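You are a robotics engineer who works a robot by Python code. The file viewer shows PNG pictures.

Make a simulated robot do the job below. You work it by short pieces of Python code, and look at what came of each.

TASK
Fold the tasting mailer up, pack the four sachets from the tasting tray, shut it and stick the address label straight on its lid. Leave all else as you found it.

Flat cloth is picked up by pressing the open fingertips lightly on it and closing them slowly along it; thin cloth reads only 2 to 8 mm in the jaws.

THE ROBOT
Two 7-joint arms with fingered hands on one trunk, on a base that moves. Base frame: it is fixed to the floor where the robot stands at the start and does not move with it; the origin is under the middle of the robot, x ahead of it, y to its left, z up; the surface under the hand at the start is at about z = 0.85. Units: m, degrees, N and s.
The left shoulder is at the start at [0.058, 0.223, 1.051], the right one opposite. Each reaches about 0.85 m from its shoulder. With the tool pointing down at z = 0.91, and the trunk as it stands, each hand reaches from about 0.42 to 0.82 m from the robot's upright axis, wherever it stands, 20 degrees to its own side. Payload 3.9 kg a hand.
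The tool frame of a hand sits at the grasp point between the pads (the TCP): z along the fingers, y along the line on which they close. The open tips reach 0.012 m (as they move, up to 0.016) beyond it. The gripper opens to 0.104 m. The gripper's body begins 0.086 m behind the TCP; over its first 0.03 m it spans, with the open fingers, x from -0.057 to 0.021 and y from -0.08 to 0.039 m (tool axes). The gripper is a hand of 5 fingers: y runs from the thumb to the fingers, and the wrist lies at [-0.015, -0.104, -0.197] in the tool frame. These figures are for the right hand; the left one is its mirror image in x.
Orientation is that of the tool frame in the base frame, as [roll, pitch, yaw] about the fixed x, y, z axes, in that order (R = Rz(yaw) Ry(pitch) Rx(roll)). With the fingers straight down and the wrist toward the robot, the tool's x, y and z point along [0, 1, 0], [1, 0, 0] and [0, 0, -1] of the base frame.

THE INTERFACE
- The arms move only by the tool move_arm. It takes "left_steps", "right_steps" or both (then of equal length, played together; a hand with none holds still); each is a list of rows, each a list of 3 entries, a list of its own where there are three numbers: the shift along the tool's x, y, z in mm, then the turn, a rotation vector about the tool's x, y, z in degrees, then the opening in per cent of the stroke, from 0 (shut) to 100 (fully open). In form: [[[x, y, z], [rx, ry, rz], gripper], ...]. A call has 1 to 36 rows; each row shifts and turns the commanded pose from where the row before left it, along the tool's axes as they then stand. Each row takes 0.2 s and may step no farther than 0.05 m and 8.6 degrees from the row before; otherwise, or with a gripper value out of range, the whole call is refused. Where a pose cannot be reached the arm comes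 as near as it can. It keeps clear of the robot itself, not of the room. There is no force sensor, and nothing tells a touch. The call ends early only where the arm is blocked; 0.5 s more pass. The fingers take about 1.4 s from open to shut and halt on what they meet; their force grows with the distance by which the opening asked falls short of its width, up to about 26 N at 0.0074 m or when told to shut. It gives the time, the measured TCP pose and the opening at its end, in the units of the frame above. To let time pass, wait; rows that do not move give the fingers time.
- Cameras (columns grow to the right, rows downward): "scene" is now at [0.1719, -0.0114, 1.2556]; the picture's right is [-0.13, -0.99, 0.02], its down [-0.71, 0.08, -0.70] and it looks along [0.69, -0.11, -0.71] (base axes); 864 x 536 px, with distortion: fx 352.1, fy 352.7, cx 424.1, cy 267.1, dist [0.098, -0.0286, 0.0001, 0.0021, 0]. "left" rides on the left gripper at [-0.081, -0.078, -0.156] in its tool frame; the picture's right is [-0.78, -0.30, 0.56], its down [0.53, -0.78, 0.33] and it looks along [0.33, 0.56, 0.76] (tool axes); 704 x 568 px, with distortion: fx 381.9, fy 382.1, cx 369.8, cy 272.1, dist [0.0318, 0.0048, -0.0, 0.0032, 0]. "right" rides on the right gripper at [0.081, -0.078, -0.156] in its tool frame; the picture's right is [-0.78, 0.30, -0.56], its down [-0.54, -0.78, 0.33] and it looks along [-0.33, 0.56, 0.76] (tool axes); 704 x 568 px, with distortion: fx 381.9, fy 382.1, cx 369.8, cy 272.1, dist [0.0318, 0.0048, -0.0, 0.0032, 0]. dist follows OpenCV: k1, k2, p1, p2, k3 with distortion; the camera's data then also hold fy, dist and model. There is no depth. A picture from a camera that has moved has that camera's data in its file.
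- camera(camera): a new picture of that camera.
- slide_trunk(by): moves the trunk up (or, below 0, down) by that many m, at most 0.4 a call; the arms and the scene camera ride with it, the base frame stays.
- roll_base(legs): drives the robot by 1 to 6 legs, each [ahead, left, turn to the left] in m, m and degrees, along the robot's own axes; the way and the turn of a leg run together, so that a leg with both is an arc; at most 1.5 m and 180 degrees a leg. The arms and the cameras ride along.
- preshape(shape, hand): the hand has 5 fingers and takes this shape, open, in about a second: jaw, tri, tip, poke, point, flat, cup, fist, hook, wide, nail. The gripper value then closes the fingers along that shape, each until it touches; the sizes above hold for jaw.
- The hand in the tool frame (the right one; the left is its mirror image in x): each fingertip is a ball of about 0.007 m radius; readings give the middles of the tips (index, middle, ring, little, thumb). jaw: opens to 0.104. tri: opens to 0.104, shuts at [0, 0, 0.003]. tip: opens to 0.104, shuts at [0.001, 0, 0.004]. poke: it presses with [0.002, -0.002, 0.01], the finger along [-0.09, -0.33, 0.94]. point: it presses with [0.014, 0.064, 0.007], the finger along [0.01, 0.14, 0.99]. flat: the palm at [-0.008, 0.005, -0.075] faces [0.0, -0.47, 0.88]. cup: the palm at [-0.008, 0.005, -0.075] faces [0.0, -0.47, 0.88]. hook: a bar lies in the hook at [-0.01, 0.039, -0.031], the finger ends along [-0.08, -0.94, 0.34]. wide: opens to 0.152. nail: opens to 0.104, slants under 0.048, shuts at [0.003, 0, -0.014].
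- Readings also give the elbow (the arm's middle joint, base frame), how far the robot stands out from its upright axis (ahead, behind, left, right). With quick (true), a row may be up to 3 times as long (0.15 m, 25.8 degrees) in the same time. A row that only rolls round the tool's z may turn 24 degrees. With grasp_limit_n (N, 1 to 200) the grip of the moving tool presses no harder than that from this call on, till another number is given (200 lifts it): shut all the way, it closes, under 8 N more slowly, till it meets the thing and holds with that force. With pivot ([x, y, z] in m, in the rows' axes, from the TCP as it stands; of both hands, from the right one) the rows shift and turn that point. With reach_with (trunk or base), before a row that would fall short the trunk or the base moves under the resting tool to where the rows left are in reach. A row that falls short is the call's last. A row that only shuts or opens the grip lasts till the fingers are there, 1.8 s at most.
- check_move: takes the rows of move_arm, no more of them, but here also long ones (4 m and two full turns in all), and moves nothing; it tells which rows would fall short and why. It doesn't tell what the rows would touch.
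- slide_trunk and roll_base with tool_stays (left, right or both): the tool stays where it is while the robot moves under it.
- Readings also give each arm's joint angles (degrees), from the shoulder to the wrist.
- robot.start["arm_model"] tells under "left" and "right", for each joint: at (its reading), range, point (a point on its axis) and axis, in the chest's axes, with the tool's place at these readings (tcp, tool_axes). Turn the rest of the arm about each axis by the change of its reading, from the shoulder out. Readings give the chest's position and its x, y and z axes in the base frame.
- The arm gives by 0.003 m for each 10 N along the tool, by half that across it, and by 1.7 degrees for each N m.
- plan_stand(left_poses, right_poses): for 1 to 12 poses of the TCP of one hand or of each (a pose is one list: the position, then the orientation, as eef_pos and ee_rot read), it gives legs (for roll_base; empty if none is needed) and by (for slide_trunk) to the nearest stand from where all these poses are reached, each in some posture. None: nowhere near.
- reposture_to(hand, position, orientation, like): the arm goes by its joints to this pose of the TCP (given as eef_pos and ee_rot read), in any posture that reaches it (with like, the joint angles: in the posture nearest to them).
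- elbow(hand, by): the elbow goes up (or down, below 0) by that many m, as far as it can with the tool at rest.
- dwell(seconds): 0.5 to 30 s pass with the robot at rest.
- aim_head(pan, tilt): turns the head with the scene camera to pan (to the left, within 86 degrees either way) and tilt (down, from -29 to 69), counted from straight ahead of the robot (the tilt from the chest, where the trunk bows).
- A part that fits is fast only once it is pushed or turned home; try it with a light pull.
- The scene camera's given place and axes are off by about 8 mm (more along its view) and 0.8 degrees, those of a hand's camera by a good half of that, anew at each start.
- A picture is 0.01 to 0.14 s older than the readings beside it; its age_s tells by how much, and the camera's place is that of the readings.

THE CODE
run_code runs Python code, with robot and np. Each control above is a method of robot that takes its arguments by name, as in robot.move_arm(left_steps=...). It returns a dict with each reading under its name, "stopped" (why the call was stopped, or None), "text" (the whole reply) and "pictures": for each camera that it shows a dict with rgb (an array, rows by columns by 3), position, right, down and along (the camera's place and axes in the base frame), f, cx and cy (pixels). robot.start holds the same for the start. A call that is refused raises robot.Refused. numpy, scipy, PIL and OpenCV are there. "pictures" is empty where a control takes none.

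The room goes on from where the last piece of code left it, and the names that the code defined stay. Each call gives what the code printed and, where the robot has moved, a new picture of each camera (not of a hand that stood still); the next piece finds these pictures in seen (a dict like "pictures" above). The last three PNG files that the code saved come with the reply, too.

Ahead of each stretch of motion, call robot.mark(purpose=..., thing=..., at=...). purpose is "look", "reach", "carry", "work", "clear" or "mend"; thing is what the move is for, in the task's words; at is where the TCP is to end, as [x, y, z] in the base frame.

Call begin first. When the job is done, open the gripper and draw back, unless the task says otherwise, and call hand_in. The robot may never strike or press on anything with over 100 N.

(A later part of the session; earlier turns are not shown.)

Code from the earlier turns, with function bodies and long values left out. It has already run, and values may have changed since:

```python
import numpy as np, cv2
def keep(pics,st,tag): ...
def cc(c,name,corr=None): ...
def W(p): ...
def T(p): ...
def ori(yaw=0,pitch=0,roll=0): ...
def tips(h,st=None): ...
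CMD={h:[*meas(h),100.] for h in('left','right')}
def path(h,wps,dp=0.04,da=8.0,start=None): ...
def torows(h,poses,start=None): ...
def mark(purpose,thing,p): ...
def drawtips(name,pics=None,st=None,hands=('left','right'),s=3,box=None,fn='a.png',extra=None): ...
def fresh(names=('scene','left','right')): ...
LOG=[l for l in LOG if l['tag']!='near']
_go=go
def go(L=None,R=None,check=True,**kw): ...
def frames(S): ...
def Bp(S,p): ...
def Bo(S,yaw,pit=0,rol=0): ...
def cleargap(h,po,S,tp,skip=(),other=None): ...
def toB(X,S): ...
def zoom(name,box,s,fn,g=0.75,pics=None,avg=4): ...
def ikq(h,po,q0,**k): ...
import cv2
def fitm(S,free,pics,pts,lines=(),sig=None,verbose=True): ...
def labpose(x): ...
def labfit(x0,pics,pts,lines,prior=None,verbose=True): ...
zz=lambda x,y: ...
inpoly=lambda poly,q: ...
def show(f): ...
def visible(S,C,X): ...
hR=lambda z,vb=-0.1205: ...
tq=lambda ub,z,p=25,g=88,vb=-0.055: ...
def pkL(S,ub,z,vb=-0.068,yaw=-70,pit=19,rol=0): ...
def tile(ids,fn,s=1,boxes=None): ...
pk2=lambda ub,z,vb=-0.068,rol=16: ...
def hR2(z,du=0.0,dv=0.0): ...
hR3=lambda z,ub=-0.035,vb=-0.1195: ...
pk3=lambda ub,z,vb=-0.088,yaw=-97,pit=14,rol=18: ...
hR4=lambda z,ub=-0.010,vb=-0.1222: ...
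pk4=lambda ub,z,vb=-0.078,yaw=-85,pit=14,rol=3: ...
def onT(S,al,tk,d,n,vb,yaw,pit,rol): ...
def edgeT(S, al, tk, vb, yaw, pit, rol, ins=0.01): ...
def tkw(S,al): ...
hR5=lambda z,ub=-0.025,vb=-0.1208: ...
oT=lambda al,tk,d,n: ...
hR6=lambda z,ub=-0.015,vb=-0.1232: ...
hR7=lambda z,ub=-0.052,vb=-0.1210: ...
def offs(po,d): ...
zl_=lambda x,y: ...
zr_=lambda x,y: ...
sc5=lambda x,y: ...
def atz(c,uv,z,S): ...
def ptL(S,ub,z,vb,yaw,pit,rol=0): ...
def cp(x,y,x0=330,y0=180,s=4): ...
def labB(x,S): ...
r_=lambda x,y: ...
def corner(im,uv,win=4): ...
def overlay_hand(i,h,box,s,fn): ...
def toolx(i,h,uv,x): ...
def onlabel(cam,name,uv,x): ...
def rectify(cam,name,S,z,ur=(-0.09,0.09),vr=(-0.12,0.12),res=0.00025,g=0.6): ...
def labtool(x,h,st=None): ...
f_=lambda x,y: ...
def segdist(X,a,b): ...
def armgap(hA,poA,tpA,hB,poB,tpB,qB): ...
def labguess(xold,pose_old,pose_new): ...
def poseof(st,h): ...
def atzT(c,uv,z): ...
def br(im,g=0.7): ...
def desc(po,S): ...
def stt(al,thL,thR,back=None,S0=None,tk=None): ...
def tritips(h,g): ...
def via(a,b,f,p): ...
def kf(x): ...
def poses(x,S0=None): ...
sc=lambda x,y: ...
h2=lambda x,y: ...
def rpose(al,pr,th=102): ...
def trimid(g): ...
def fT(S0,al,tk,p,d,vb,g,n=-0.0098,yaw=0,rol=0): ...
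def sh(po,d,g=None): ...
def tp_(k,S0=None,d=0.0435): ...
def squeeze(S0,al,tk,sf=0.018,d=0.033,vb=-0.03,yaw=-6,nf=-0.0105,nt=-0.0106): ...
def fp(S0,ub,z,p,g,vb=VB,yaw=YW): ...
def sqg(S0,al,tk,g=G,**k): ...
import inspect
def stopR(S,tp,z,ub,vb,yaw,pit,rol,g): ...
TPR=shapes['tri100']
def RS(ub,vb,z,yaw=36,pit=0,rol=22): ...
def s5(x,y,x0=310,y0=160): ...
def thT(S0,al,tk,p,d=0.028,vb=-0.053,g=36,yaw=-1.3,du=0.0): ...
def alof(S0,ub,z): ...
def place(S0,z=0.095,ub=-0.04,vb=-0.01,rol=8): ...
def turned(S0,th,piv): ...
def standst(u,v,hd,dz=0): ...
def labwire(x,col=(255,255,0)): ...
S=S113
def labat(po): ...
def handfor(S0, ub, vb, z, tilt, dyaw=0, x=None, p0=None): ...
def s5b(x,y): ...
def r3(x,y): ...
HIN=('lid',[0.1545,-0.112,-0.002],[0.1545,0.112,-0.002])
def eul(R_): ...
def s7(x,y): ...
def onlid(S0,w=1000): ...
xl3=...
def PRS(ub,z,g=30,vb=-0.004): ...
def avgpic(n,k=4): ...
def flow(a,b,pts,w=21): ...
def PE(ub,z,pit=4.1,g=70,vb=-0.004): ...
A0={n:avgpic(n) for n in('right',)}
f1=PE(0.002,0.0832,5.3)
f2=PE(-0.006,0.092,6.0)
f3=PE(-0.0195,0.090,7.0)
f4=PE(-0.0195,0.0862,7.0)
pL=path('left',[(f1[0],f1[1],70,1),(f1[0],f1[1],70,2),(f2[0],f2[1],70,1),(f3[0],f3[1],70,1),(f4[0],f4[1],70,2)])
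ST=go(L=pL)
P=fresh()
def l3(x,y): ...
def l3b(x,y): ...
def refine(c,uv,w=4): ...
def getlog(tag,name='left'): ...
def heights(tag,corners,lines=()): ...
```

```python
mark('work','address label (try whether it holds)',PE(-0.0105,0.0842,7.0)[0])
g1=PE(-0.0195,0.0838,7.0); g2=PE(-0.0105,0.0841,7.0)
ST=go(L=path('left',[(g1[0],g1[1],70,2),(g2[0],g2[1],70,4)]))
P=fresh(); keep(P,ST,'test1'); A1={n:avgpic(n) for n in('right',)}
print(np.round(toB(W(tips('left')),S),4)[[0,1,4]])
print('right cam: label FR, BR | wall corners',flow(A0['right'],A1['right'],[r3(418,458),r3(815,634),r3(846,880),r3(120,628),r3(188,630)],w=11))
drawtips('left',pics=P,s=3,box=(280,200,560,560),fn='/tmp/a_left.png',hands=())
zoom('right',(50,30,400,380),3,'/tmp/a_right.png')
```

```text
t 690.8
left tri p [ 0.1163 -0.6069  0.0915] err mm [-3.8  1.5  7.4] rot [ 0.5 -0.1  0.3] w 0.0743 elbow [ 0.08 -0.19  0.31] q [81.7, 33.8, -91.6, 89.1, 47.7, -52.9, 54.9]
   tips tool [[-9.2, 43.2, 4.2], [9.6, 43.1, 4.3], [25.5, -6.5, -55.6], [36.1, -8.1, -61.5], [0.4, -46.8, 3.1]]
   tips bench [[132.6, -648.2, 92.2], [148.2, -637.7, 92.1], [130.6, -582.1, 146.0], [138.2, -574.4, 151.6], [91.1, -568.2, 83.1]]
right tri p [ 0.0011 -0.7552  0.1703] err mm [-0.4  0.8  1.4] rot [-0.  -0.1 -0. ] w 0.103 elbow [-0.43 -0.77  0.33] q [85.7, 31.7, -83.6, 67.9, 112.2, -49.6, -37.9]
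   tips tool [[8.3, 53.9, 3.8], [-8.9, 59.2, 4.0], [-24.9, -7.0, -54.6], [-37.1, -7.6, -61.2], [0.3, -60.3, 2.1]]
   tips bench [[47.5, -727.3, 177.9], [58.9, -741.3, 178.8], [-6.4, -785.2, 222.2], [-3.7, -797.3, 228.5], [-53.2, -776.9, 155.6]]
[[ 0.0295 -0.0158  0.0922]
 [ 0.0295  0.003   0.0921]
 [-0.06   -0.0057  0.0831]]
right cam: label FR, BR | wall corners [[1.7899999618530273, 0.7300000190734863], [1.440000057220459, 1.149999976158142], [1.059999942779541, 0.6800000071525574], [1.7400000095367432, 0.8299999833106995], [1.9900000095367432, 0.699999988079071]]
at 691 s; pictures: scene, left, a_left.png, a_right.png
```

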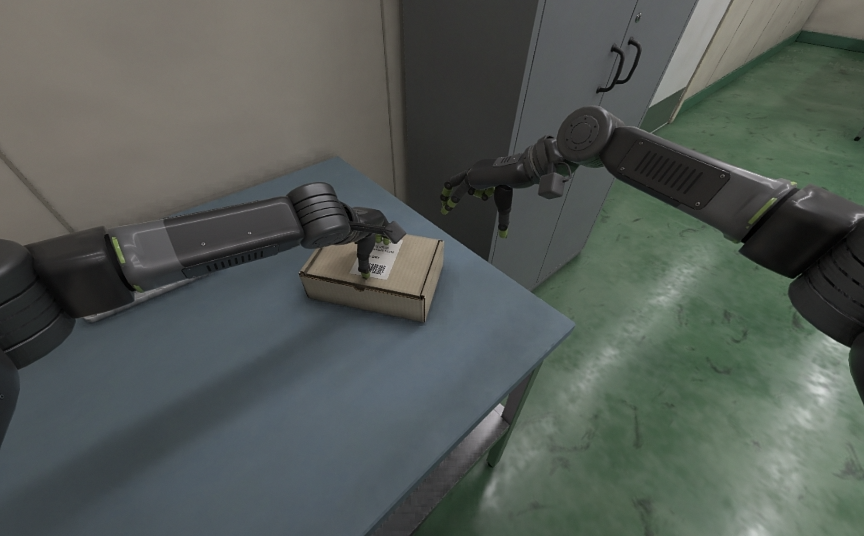

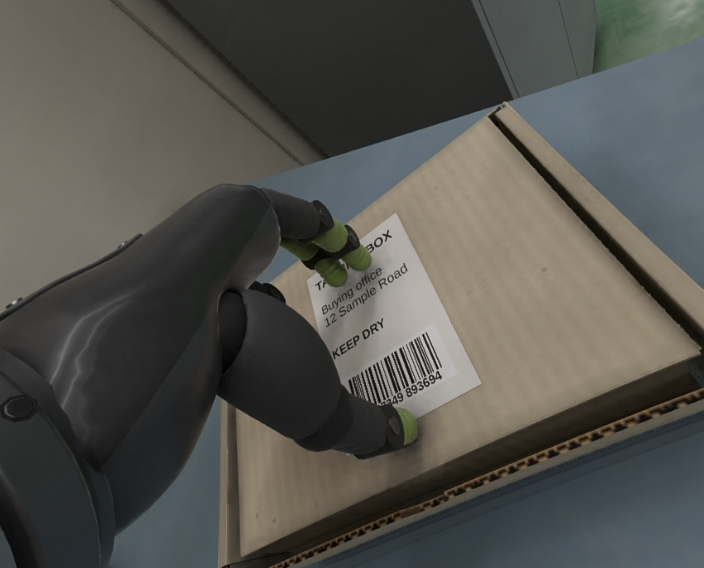

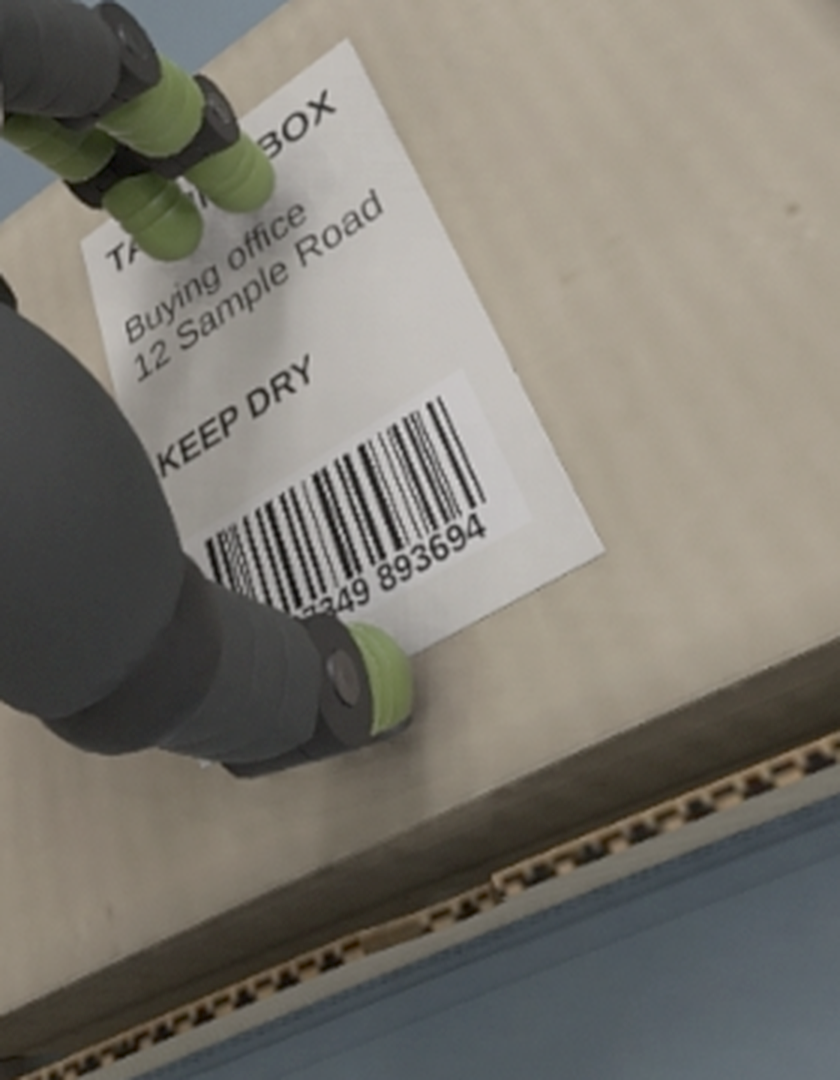

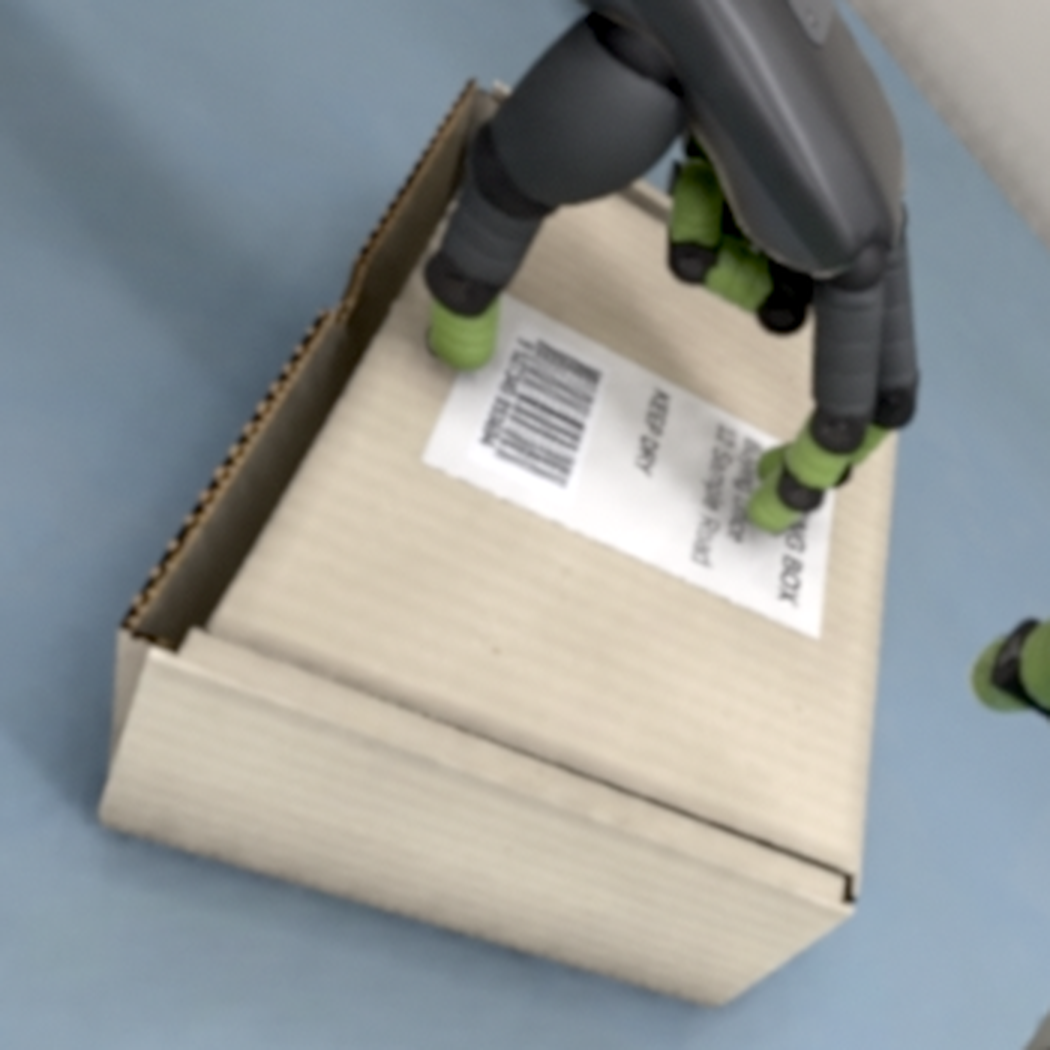

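```python
A0=A1
g3=PE(-0.0105,0.0881,7.0); g4=PE(-0.0065,0.0883,7.0)
ST=go(L=path('left',[(g3[0],g3[1],70,2),(g4[0],g4[1],70,3)]))
P=fresh(); keep(P,ST,'test2'); A1={n:avgpic(n) for n in('right',)}
print(np.round(toB(W(tips('left')),S),4)[[0,1,4]])
print('right cam: label FR, BR | wall corners',flow(A0['right'],A1['right'],[r3(423,461),r3(819,637),r3(849,882),r3(125,630),r3(194,632)],w=11))
drawtips('left',pics=P,s=3,box=(280,200,560,560),fn='/tmp/a_left.png',hands=())
zoom('right',(50,30,400,380),3,'/tmp/a_right.png')
```

```text
t 692.4
left tri p [ 0.1211 -0.6108  0.0912] err mm [-1.3  1.   2.9] rot [0.1 0.1 0.3] w 0.071 elbow [ 0.08 -0.19  0.31] q [81.7, 33.5, -91.4, 88.4, 47.5, -52.7, 54.6]
   tips tool [[-9.2, 43.2, 4.2], [9.6, 43.1, 4.3], [25.5, -6.5, -55.6], [36.1, -8.1, -61.5], [-0.2, -42.7, 2.5]]
   tips bench [[137.4, -652.0, 92.2], [153.0, -641.6, 92.1], [135.0, -585.8, 145.7], [142.6, -578.0, 151.3], [97.7, -575.8, 83.6]]
right tri p [ 0.0015 -0.7557  0.1702] err mm [-0.   0.3  1.3] rot [-0.  -0.1 -0. ] w 0.103 elbow [-0.43 -0.77  0.33] q [85.8, 31.8, -83.6, 68.2, 112.1, -49.5, -37.8]
   tips tool [[8.3, 53.9, 3.8], [-8.9, 59.2, 4.0], [-24.9, -7.0, -54.6], [-37.1, -7.6, -61.2], [0.3, -60.3, 2.1]]
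   tips bench [[47.9, -727.8, 177.8], [59.3, -741.8, 178.7], [-6.0, -785.7, 222.1], [-3.3, -797.7, 228.4], [-52.8, -777.4, 155.5]]
[[ 0.0353 -0.014   0.0922]
 [ 0.0354  0.0048  0.0921]
 [-0.0501 -0.0045  0.0836]]
right cam: label FR, BR | wall corners [[-0.3400000035762787, -0.23000000417232513], [-0.17000000178813934, -0.4000000059604645], [-0.07999999821186066, -0.07999999821186066], [-0.25, -0.09000000357627869], [-0.3400000035762787, -0.09000000357627869]]
at 692 s; pictures: scene, left, a_left.png, a_right.png
```

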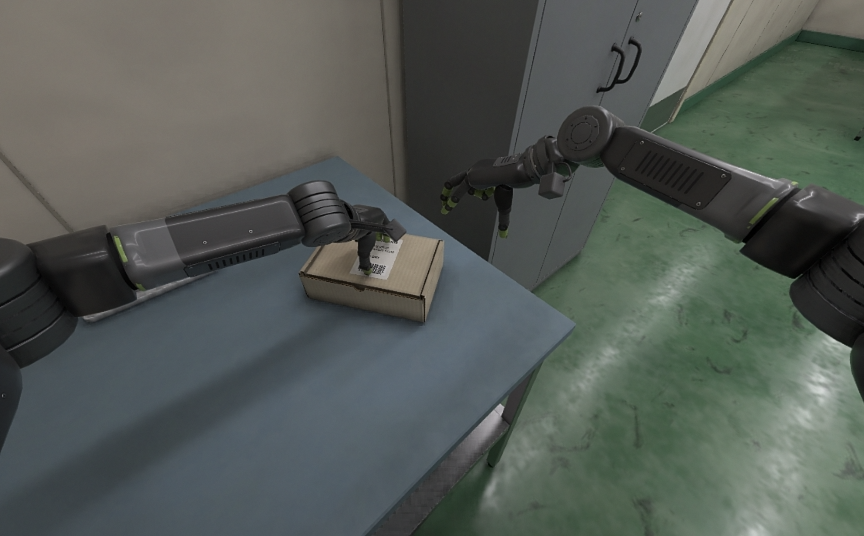

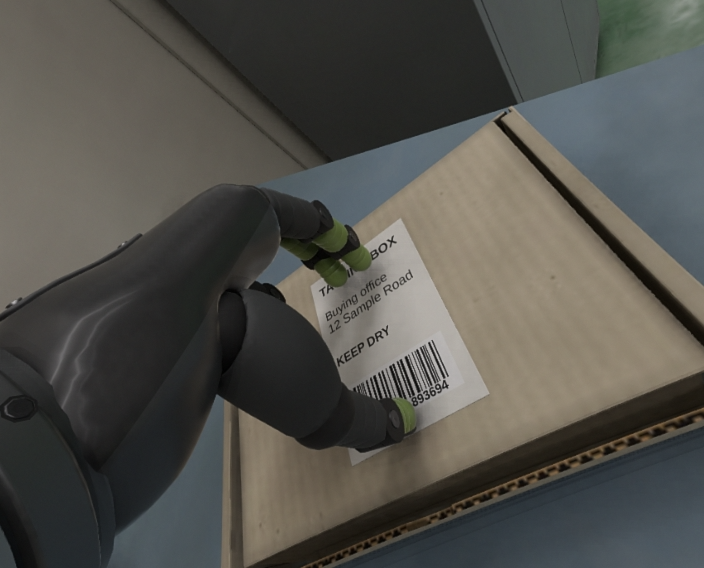

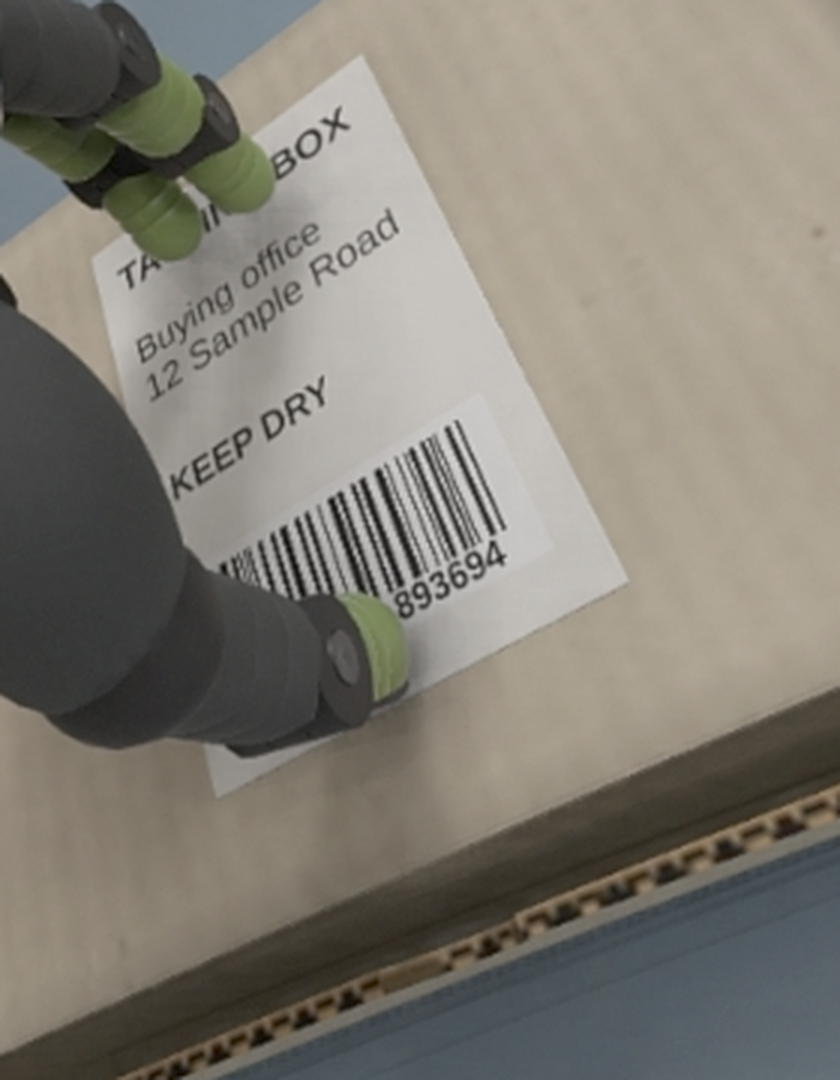

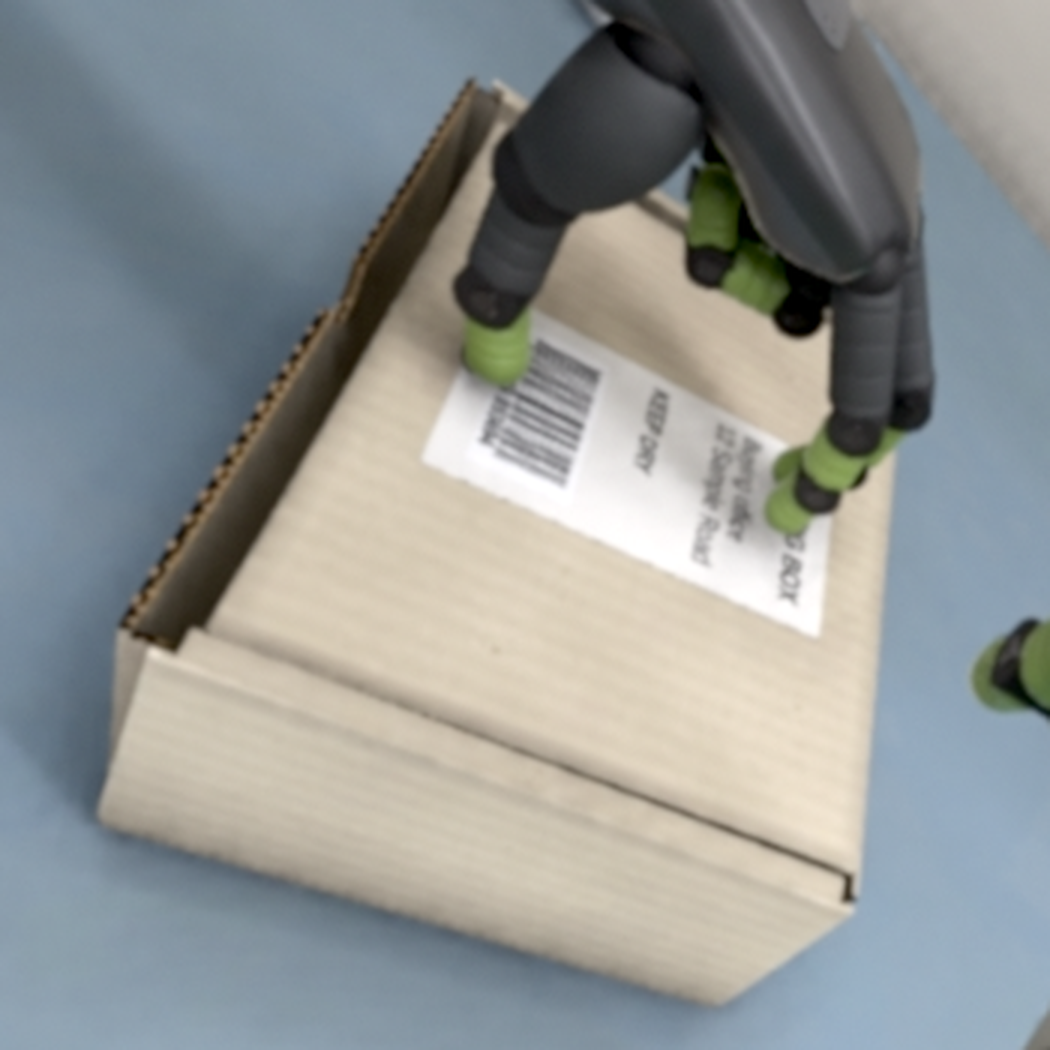

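```python
A0=A1
def TH(ub,z,pit=4.8,g=86):
    R_=Bo(S,0,pit,0); return [Bp(S,[ub,-0.004,0])*[1,1,0]+[0,0,z]-R_@np.array([0,-0.0533,0.0032]),R_,g]
u0=PE(-0.008,0.095,6.5); u1=TH(-0.063,0.0845); u2=TH(-0.063,0.0783); u3=TH(-0.051,0.0790)
ST=go(L=path('left',[(u0[0],u0[1],70,1),(u1[0],u1[1],86,1),(u1[0],u1[1],86,1),(u2[0],u2[1],86,2),(u3[0],u3[1],86,5)]))
P=fresh(); keep(P,ST,'test3'); A1={n:avgpic(n) for n in('right',)}
print(np.round(toB(W(tips('left')),S),4)[[0,1,4]])
print('right cam: label FR, BR | wall corners',flow(A0['right'],A1['right'],[r3(423,461),r3(819,637),r3(849,882),r3(125,630),r3(194,632)],w=11))
drawtips('left',pics=P,s=3,box=(280,200,560,560),fn='/tmp/a_left.png',hands=())
zoom('right',(50,30,400,380),3,'/tmp/a_right.png')
```

```text
t 694.9
left tri p [ 0.1248 -0.6183  0.0892] err mm [-2.2  0.3  2.6] rot [-0.1 -0.   0.3] w 0.0902 elbow [ 0.08 -0.2   0.31] q [82.0, 31.4, -91.0, 84.3, 51.2, -52.9, 51.1]
   tips tool [[-9.0, 52.0, 4.3], [9.1, 51.3, 4.8], [25.5, -6.5, -55.6], [36.1, -8.1, -61.5], [0.5, -51.7, 3.3]]
   tips bench [[146.1, -666.8, 89.4], [160.8, -656.3, 88.8], [139.9, -594.9, 144.0], [147.5, -587.3, 149.8], [96.9, -575.4, 81.5]]
right tri p [ 0.0013 -0.7555  0.1702] err mm [-0.2  0.5  1.3] rot [-0.  -0.1 -0. ] w 0.103 elbow [-0.43 -0.77  0.33] q [85.7, 31.8, -83.6, 68.2, 112.1, -49.5, -37.8]
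   tips tool [[8.3, 53.9, 3.8], [-8.9, 59.2, 4.0], [-24.9, -7.0, -54.6], [-37.1, -7.6, -61.2], [0.3, -60.3, 2.1]]
   tips bench [[47.8, -727.7, 177.8], [59.1, -741.6, 178.7], [-6.2, -785.5, 222.1], [-3.4, -797.6, 228.4], [-53.0, -777.2, 155.5]]
[[ 0.0525 -0.015   0.0894]
 [ 0.0519  0.0031  0.0888]
 [-0.0509 -0.0048  0.0815]]
right cam: label FR, BR | wall corners [[0.17000000178813934, 0.3499999940395355], [0.1899999976158142, 0.019999999552965164], [0.20999999344348907, 0.019999999552965164], [0.27000001072883606, -0.029999999329447746], [0.4000000059604645, 0.019999999552965164]]
at 695 s; pictures: scene, left, a_left.png, a_right.png
```

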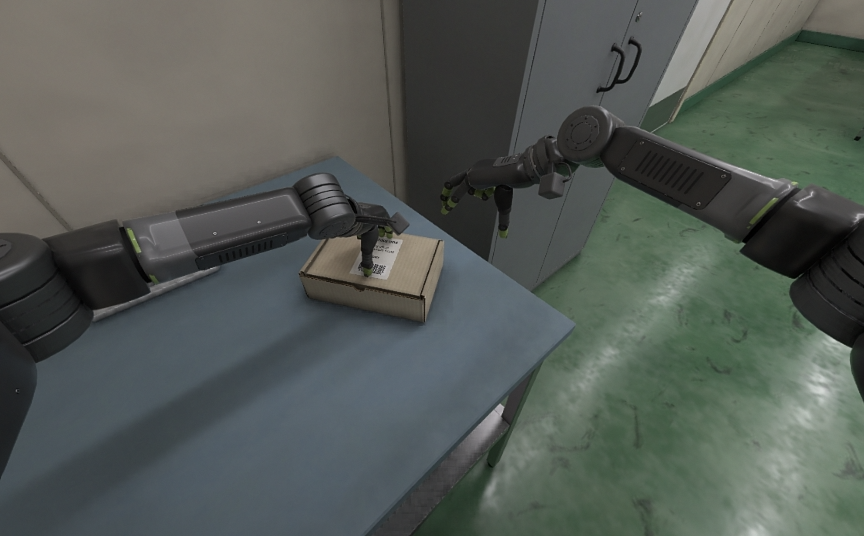

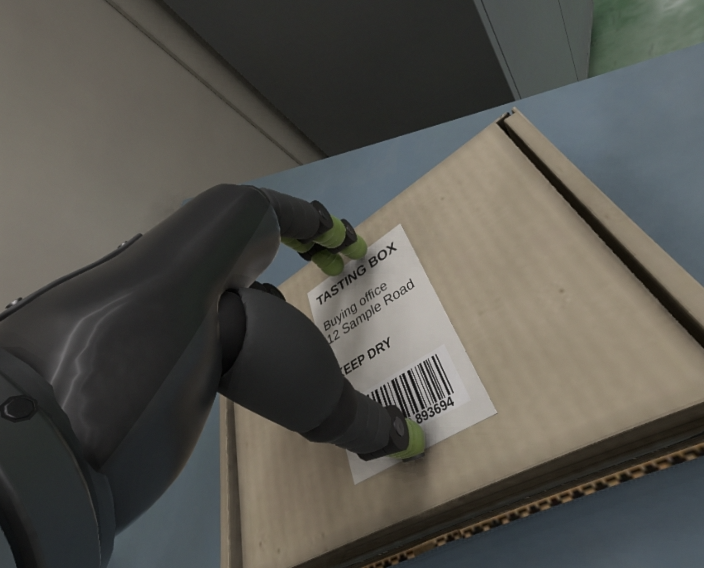

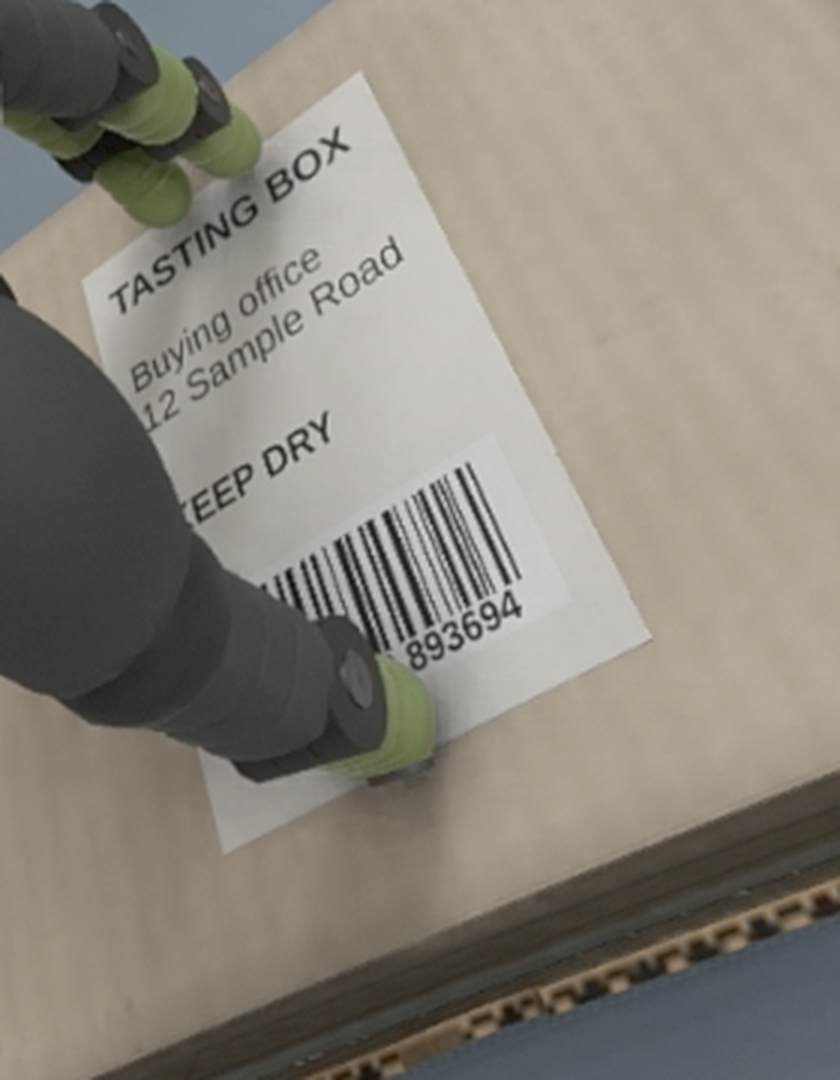

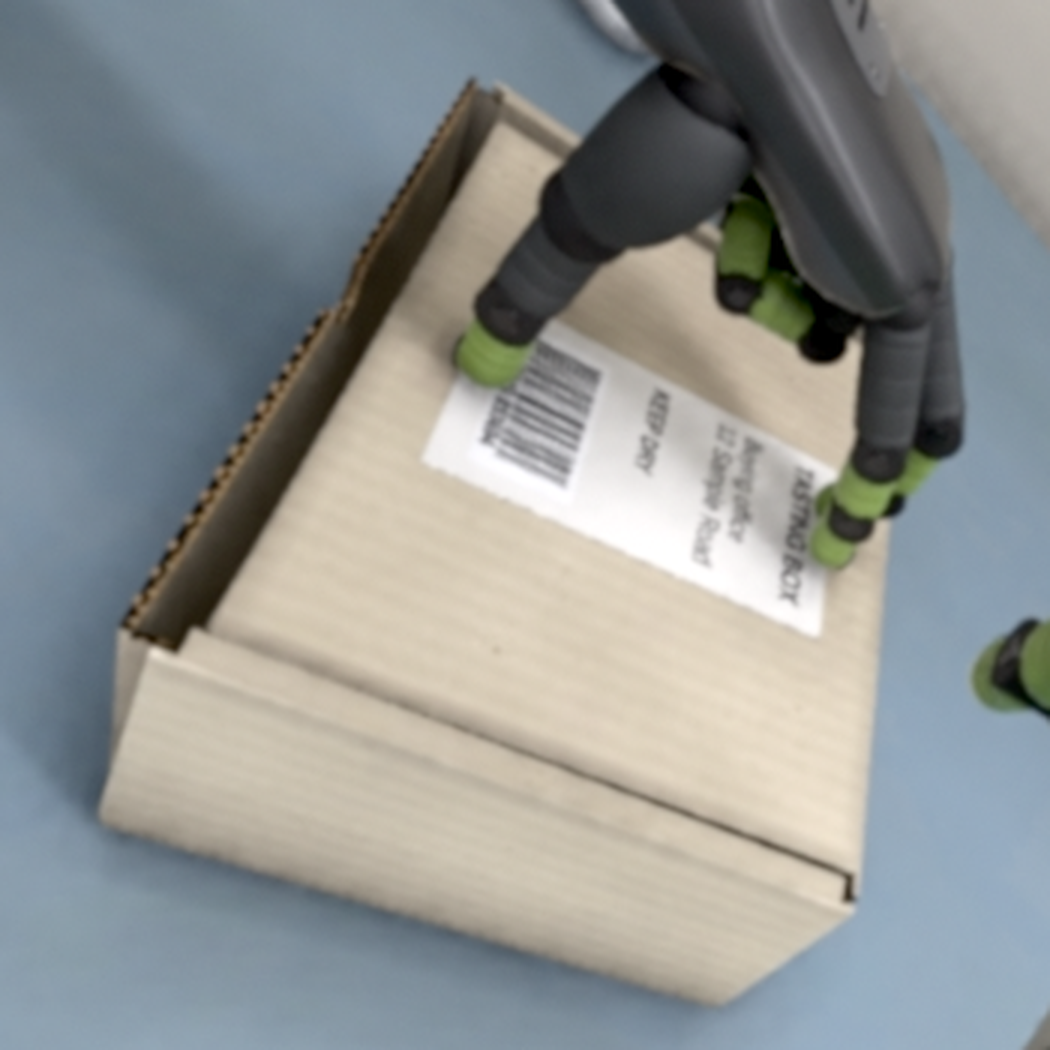

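```python
cl=CMD['left']; cr=CMD['right']
ENDL=[np.array([-0.06,-0.36,0.21]),ori(-42,14,0),100]; ENDR=[np.array([-0.17,-0.78,0.21]),ori(-15,14,0),100]
mark('clear','mailer',ENDL[0])
pL=path('left',[(cl[0]+[0,0,0.025],cl[1],86,1),(cl[0]+[-0.02,0.03,0.075],ori(-53,8,0),100,2),(ENDL[0],ENDL[1],100,6)],dp=0.045)
pR=path('right',[(ENDR[0],ENDR[1],100,len(pL))])
print(len(pL),min(armgap('left',a_,tritips('left',100),'right',b_,TPR,ST['right_joint angles'])[0] for a_,b_ in zip(pL,pR)))
ST=go(L=pL,R=pR)
P=fresh(); keep(P,ST,'end')
zoom('scene',(280,190,470,340),7,'/tmp/a_scene.png')
rectify(P['scene'],'scene',S,0.0748) if False else None
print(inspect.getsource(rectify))
```

```text
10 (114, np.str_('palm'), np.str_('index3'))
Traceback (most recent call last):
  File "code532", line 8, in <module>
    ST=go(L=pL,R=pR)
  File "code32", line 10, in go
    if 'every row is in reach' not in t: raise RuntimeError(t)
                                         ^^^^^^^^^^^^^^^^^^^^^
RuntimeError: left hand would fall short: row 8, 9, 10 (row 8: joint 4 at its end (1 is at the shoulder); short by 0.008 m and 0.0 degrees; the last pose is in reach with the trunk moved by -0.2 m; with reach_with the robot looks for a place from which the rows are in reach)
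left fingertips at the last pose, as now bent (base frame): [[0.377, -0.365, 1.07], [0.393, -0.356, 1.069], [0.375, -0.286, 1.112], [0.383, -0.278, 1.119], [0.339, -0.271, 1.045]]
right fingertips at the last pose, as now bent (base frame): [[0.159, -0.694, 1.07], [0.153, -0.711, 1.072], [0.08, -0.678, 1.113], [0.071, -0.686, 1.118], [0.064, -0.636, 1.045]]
at 695 s; pictures: scene
```

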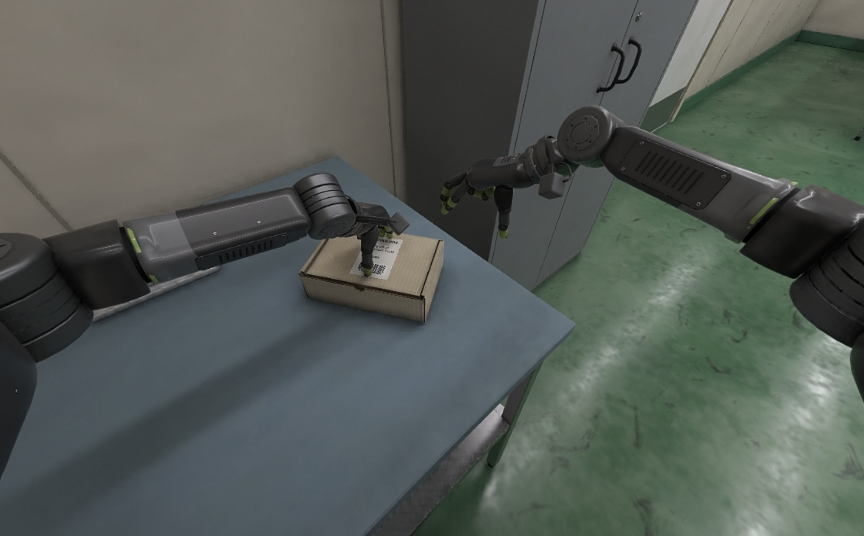

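```python
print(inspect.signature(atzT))
l=getlog('hover2','scene'); c=cc(l['cam'],'scene')
try: print([atzT(c,uv,0) for uv in ([108,306],[0,357])])
except Exception as ex: print(ex)
ENDL=[np.array([0.07,-0.45,0.20]),ori(-52,12,0),100]
pL=path('left',[(cl[0]+[0,0,0.025],cl[1],86,1),(cl[0]+[-0.012,0.035,0.07],ori(-55,8,0),100,2),(ENDL[0],ENDL[1],100,4)],dp=0.045)
pR=path('right',[(ENDR[0],ENDR[1],100,len(pL))])
k=ikq('left',ENDL,ST['left_joint angles']); print(np.round(k[0]),np.round(k[2],2),np.round(k[3],2),desc(ENDL,S),cleargap('left',ENDL,S,tritips('left',100)))
print(robot.check_move(left_steps=torows('left',pL),right_steps=torows('right',pR))['text'][:200])
```

```text
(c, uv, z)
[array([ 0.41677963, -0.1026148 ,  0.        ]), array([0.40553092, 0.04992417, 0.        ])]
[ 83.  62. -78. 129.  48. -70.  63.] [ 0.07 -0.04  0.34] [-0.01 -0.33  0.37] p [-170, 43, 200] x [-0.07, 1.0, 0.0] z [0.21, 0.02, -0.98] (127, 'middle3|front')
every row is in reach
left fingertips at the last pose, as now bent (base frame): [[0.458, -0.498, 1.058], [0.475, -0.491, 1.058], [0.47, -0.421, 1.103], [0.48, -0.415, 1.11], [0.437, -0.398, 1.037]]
at 695 s; pictures: scene
```

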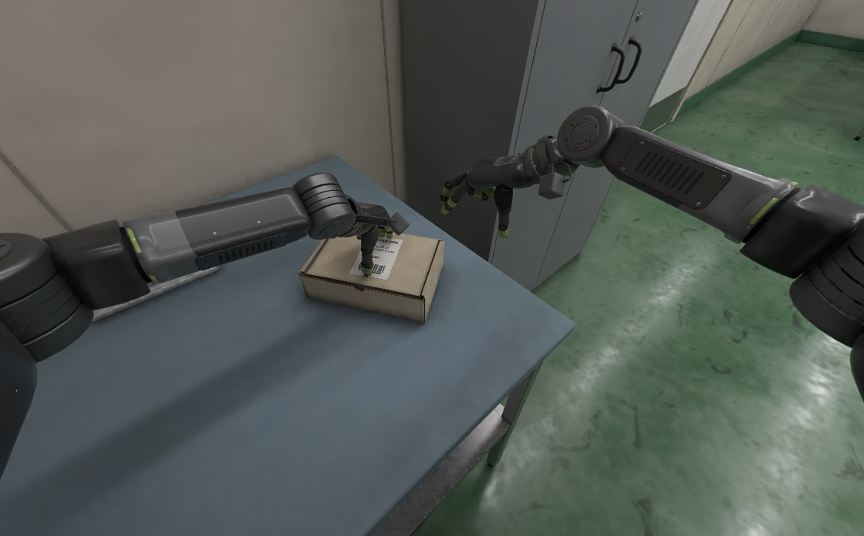

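```python
mark('clear','mailer',ENDL[0])
ST=go(L=pL,R=pR,grasp_limit_n=200)
P=fresh(); keep(P,ST,'end')
zoom('scene',(280,190,470,340),7,'/tmp/a_scene.png')
drawtips('left',pics=P,s=2,fn='/tmp/a_left.png',hands=())
```

```text
t 697.0
left tri p [ 0.0675 -0.4507  0.2027] err mm [-2.5 -0.7  2.7] rot [-0.  -0.3 -0.1] w 0.1011 elbow [ 0.07 -0.03  0.36] q [89.6, 62.0, -86.5, 129.8, 47.6, -67.5, 65.9]
   tips tool [[-8.5, 57.6, 2.4], [9.1, 59.3, 4.1], [25.5, -6.5, -55.6], [36.1, -8.1, -61.5], [-0.2, -58.9, 2.3]]
   tips bench [[95.8, -500.7, 212.4], [110.9, -491.4, 211.0], [76.7, -420.7, 255.6], [83.4, -411.9, 261.0], [32.0, -405.8, 188.2]]
right tri p [-0.1713 -0.7798  0.2104] err mm [-1.3  0.2  0.4] rot [ 0.1 -0.1  0. ] w 0.103 elbow [-0.62 -0.78  0.38] q [95.3, 66.5, -92.6, 117.1, 65.6, -45.1, 34.9]
   tips tool [[8.3, 53.9, 3.8], [-8.9, 59.2, 4.0], [-24.9, -7.0, -54.6], [-37.1, -7.6, -61.2], [0.3, -60.3, 2.1]]
   tips bench [[-117.8, -785.6, 219.6], [-117.2, -803.5, 220.8], [-197.0, -798.6, 261.8], [-202.3, -809.8, 268.0], [-227.3, -764.4, 193.9]]
at 697 s; pictures: scene, right, left, a_scene.png, a_left.png
```

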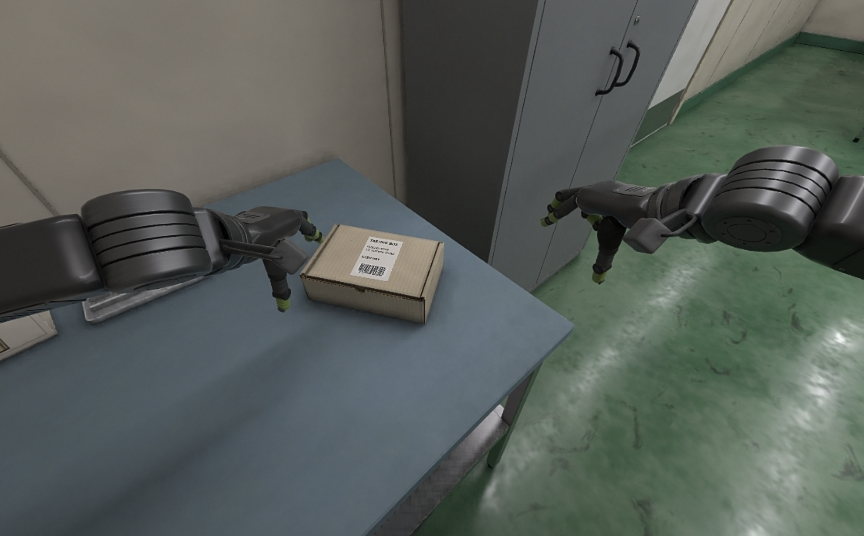

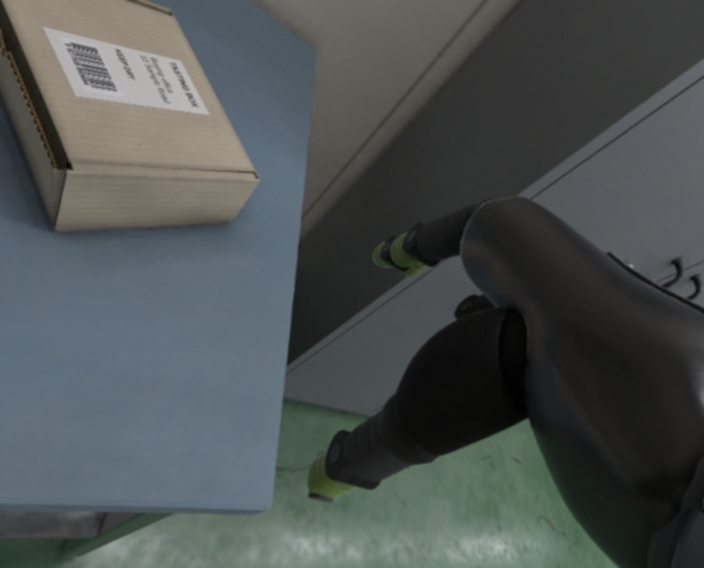

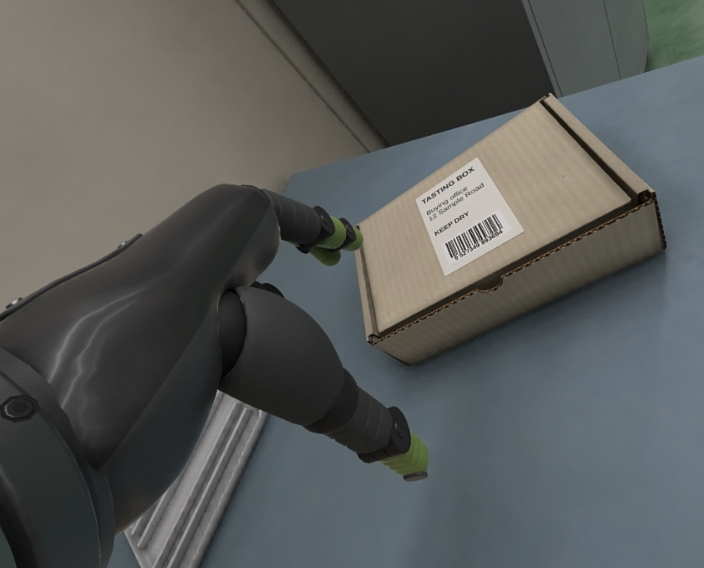

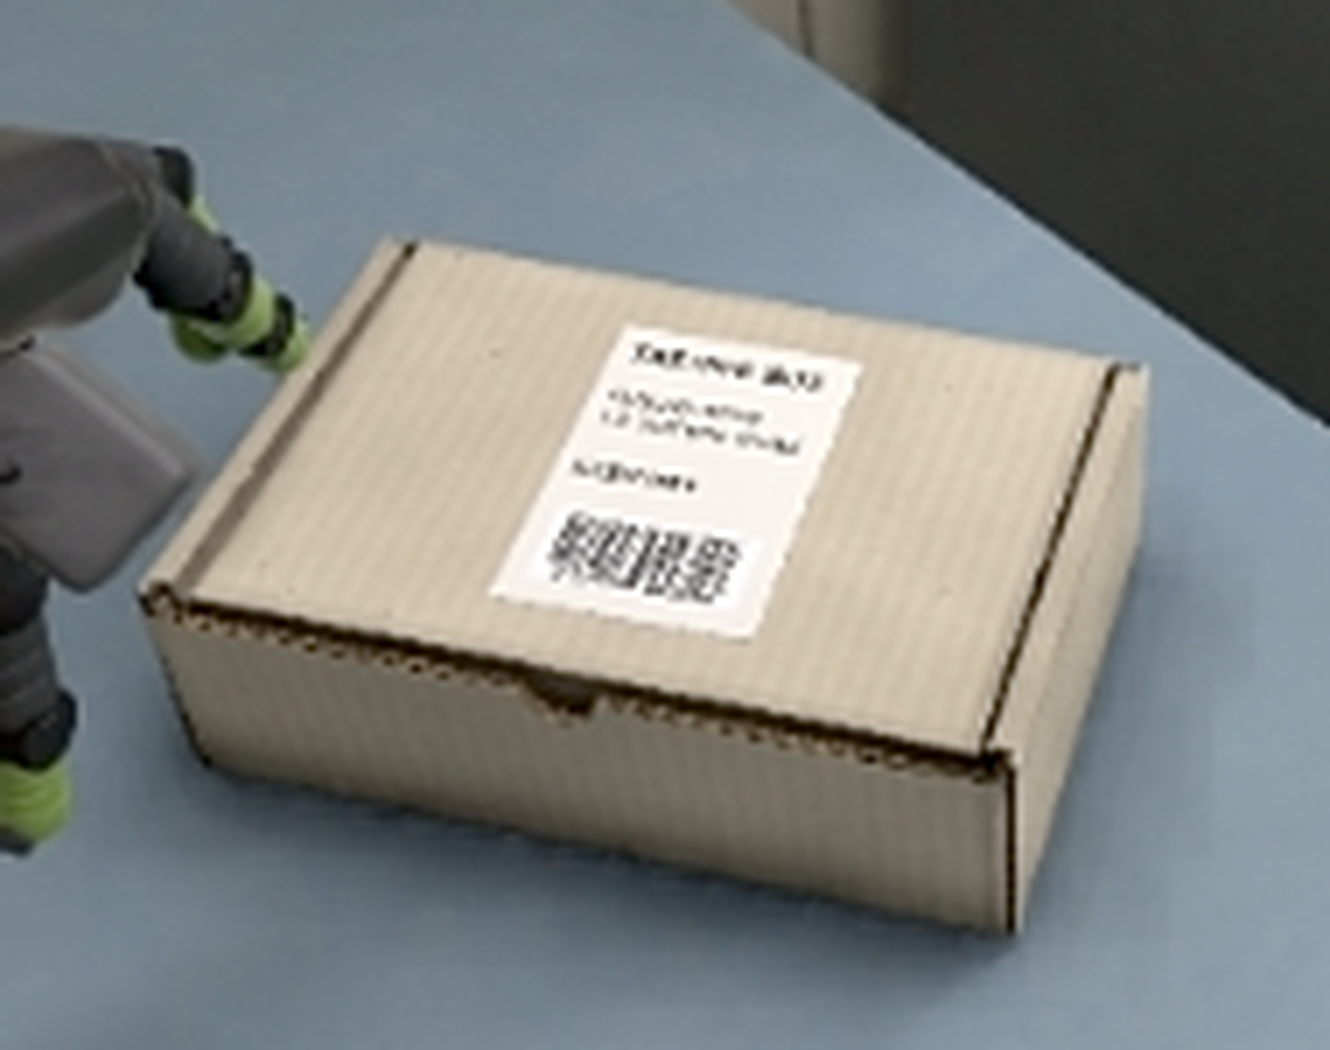

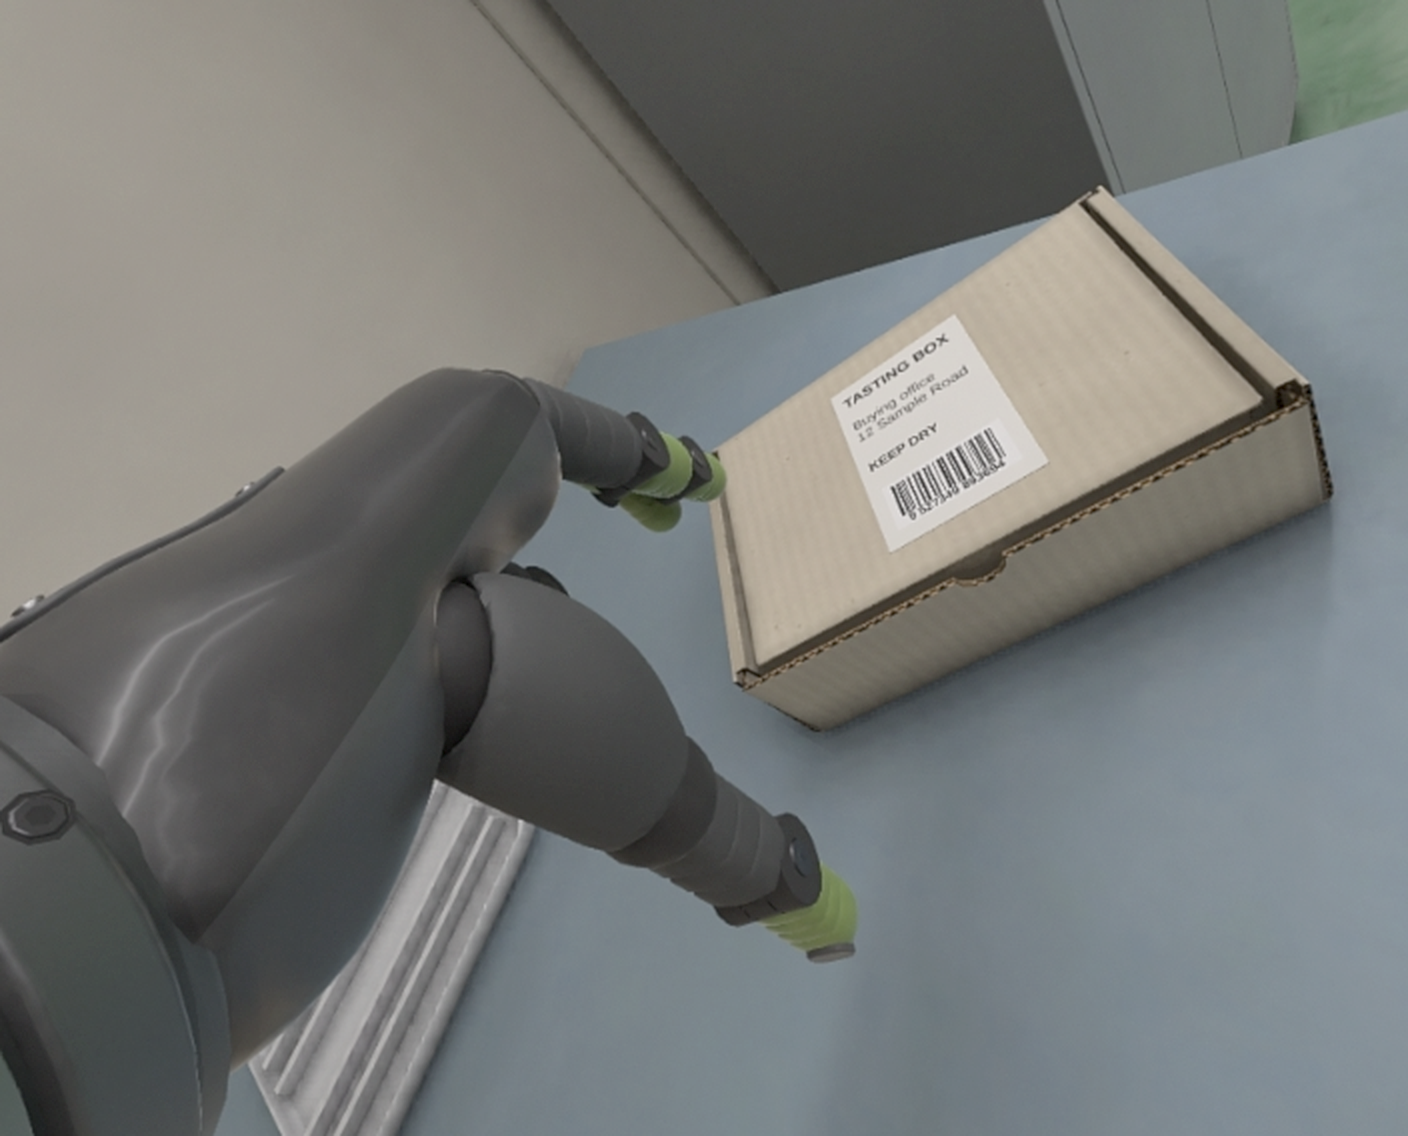

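```python
cL=P['left']
ptsL=[('left','lid',[0.309,-0.112,-0.002],h2(1263,403)),('left','lid',[0.309,0.112,-0.002],h2(757,668)),('left','lid',[0.1545,-0.112,-0.002],h2(1079,203)),
      ('left','front',[-0.1546,-0.1205,-0.0014],h2(1307,397)),('left','front',[-0.1546,0.1205,-0.0014],h2(741,688)),('left','front',[-0.0797,-0.1205,-0.002],h2(1324,499)),('left','front',[-0.0797,0.1205,-0.002],h2(818,731)),
      ('right','lid',[0.1545,-0.112,-0.002],[254,171]),('right','front',[-0.1546,-0.1205,-0.0014],[55,167])]
SF=fitm(S,['u','v','z','yaw','front','back','lid'],P,ptsL,[('left',*HIN,h2(725,448))],sig={'z':2})
xf=labfit(xl3,P,[('left',k,refine(cL,h2(*uv),3)) for k,uv in {'FL':(890,552),'FR':(1049,461),'BR':(955,315),'BL':(832,396)}.items()],[],prior=onlid(SF,500))
print('lid angle',SF['lid']-90+SF['back'],'label skew',xf[3]-SF['yaw']); print({k:v for k,v in labB(xf,SF).items() if len(k)==2})
```

```text
[0.5, -0.4, 0.7, -0.6, -1.3, -0.1, -1.4, -0.3, 0.4, -0.7, -0.6, 0.7, 3.4, -0.6, -2.3, -1.0, -1.2, 1.4, -1.8]
{'u': (0.1285, 1.1), 'v': (-0.6163, 1.6), 'z': (0.0009, 1.2), 'yaw': (-56.1, 0.4), 'front': (85.5, 1.6), 'back': (92.9, 1.9), 'lid': (89.3, 2.7)}
[  0.1249  -0.6176   0.0758 -54.8707  -1.8169  -0.0637] [ 0.1  0.2  0.   0.  -0.2  0.   0.  -0.3 -0.2 -0.2  0.2  0.2] sd [8.000e-04 9.000e-04 9.000e-04 4.481e-01 5.873e-01 9.062e-01]
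lid angle 92.18136420397516 label skew 1.2441117881201436
{'FL': [-58.2, 32.6, 73.9], 'FR': [-56.6, -42.4, 74.0], 'BL': [54.8, 35.1, 77.5], 'BR': [56.4, -39.9, 77.6]}
at 697 s; pictures: none, as the robot has not moved
```

Request:
hand_in()

```text
Handed in.
```

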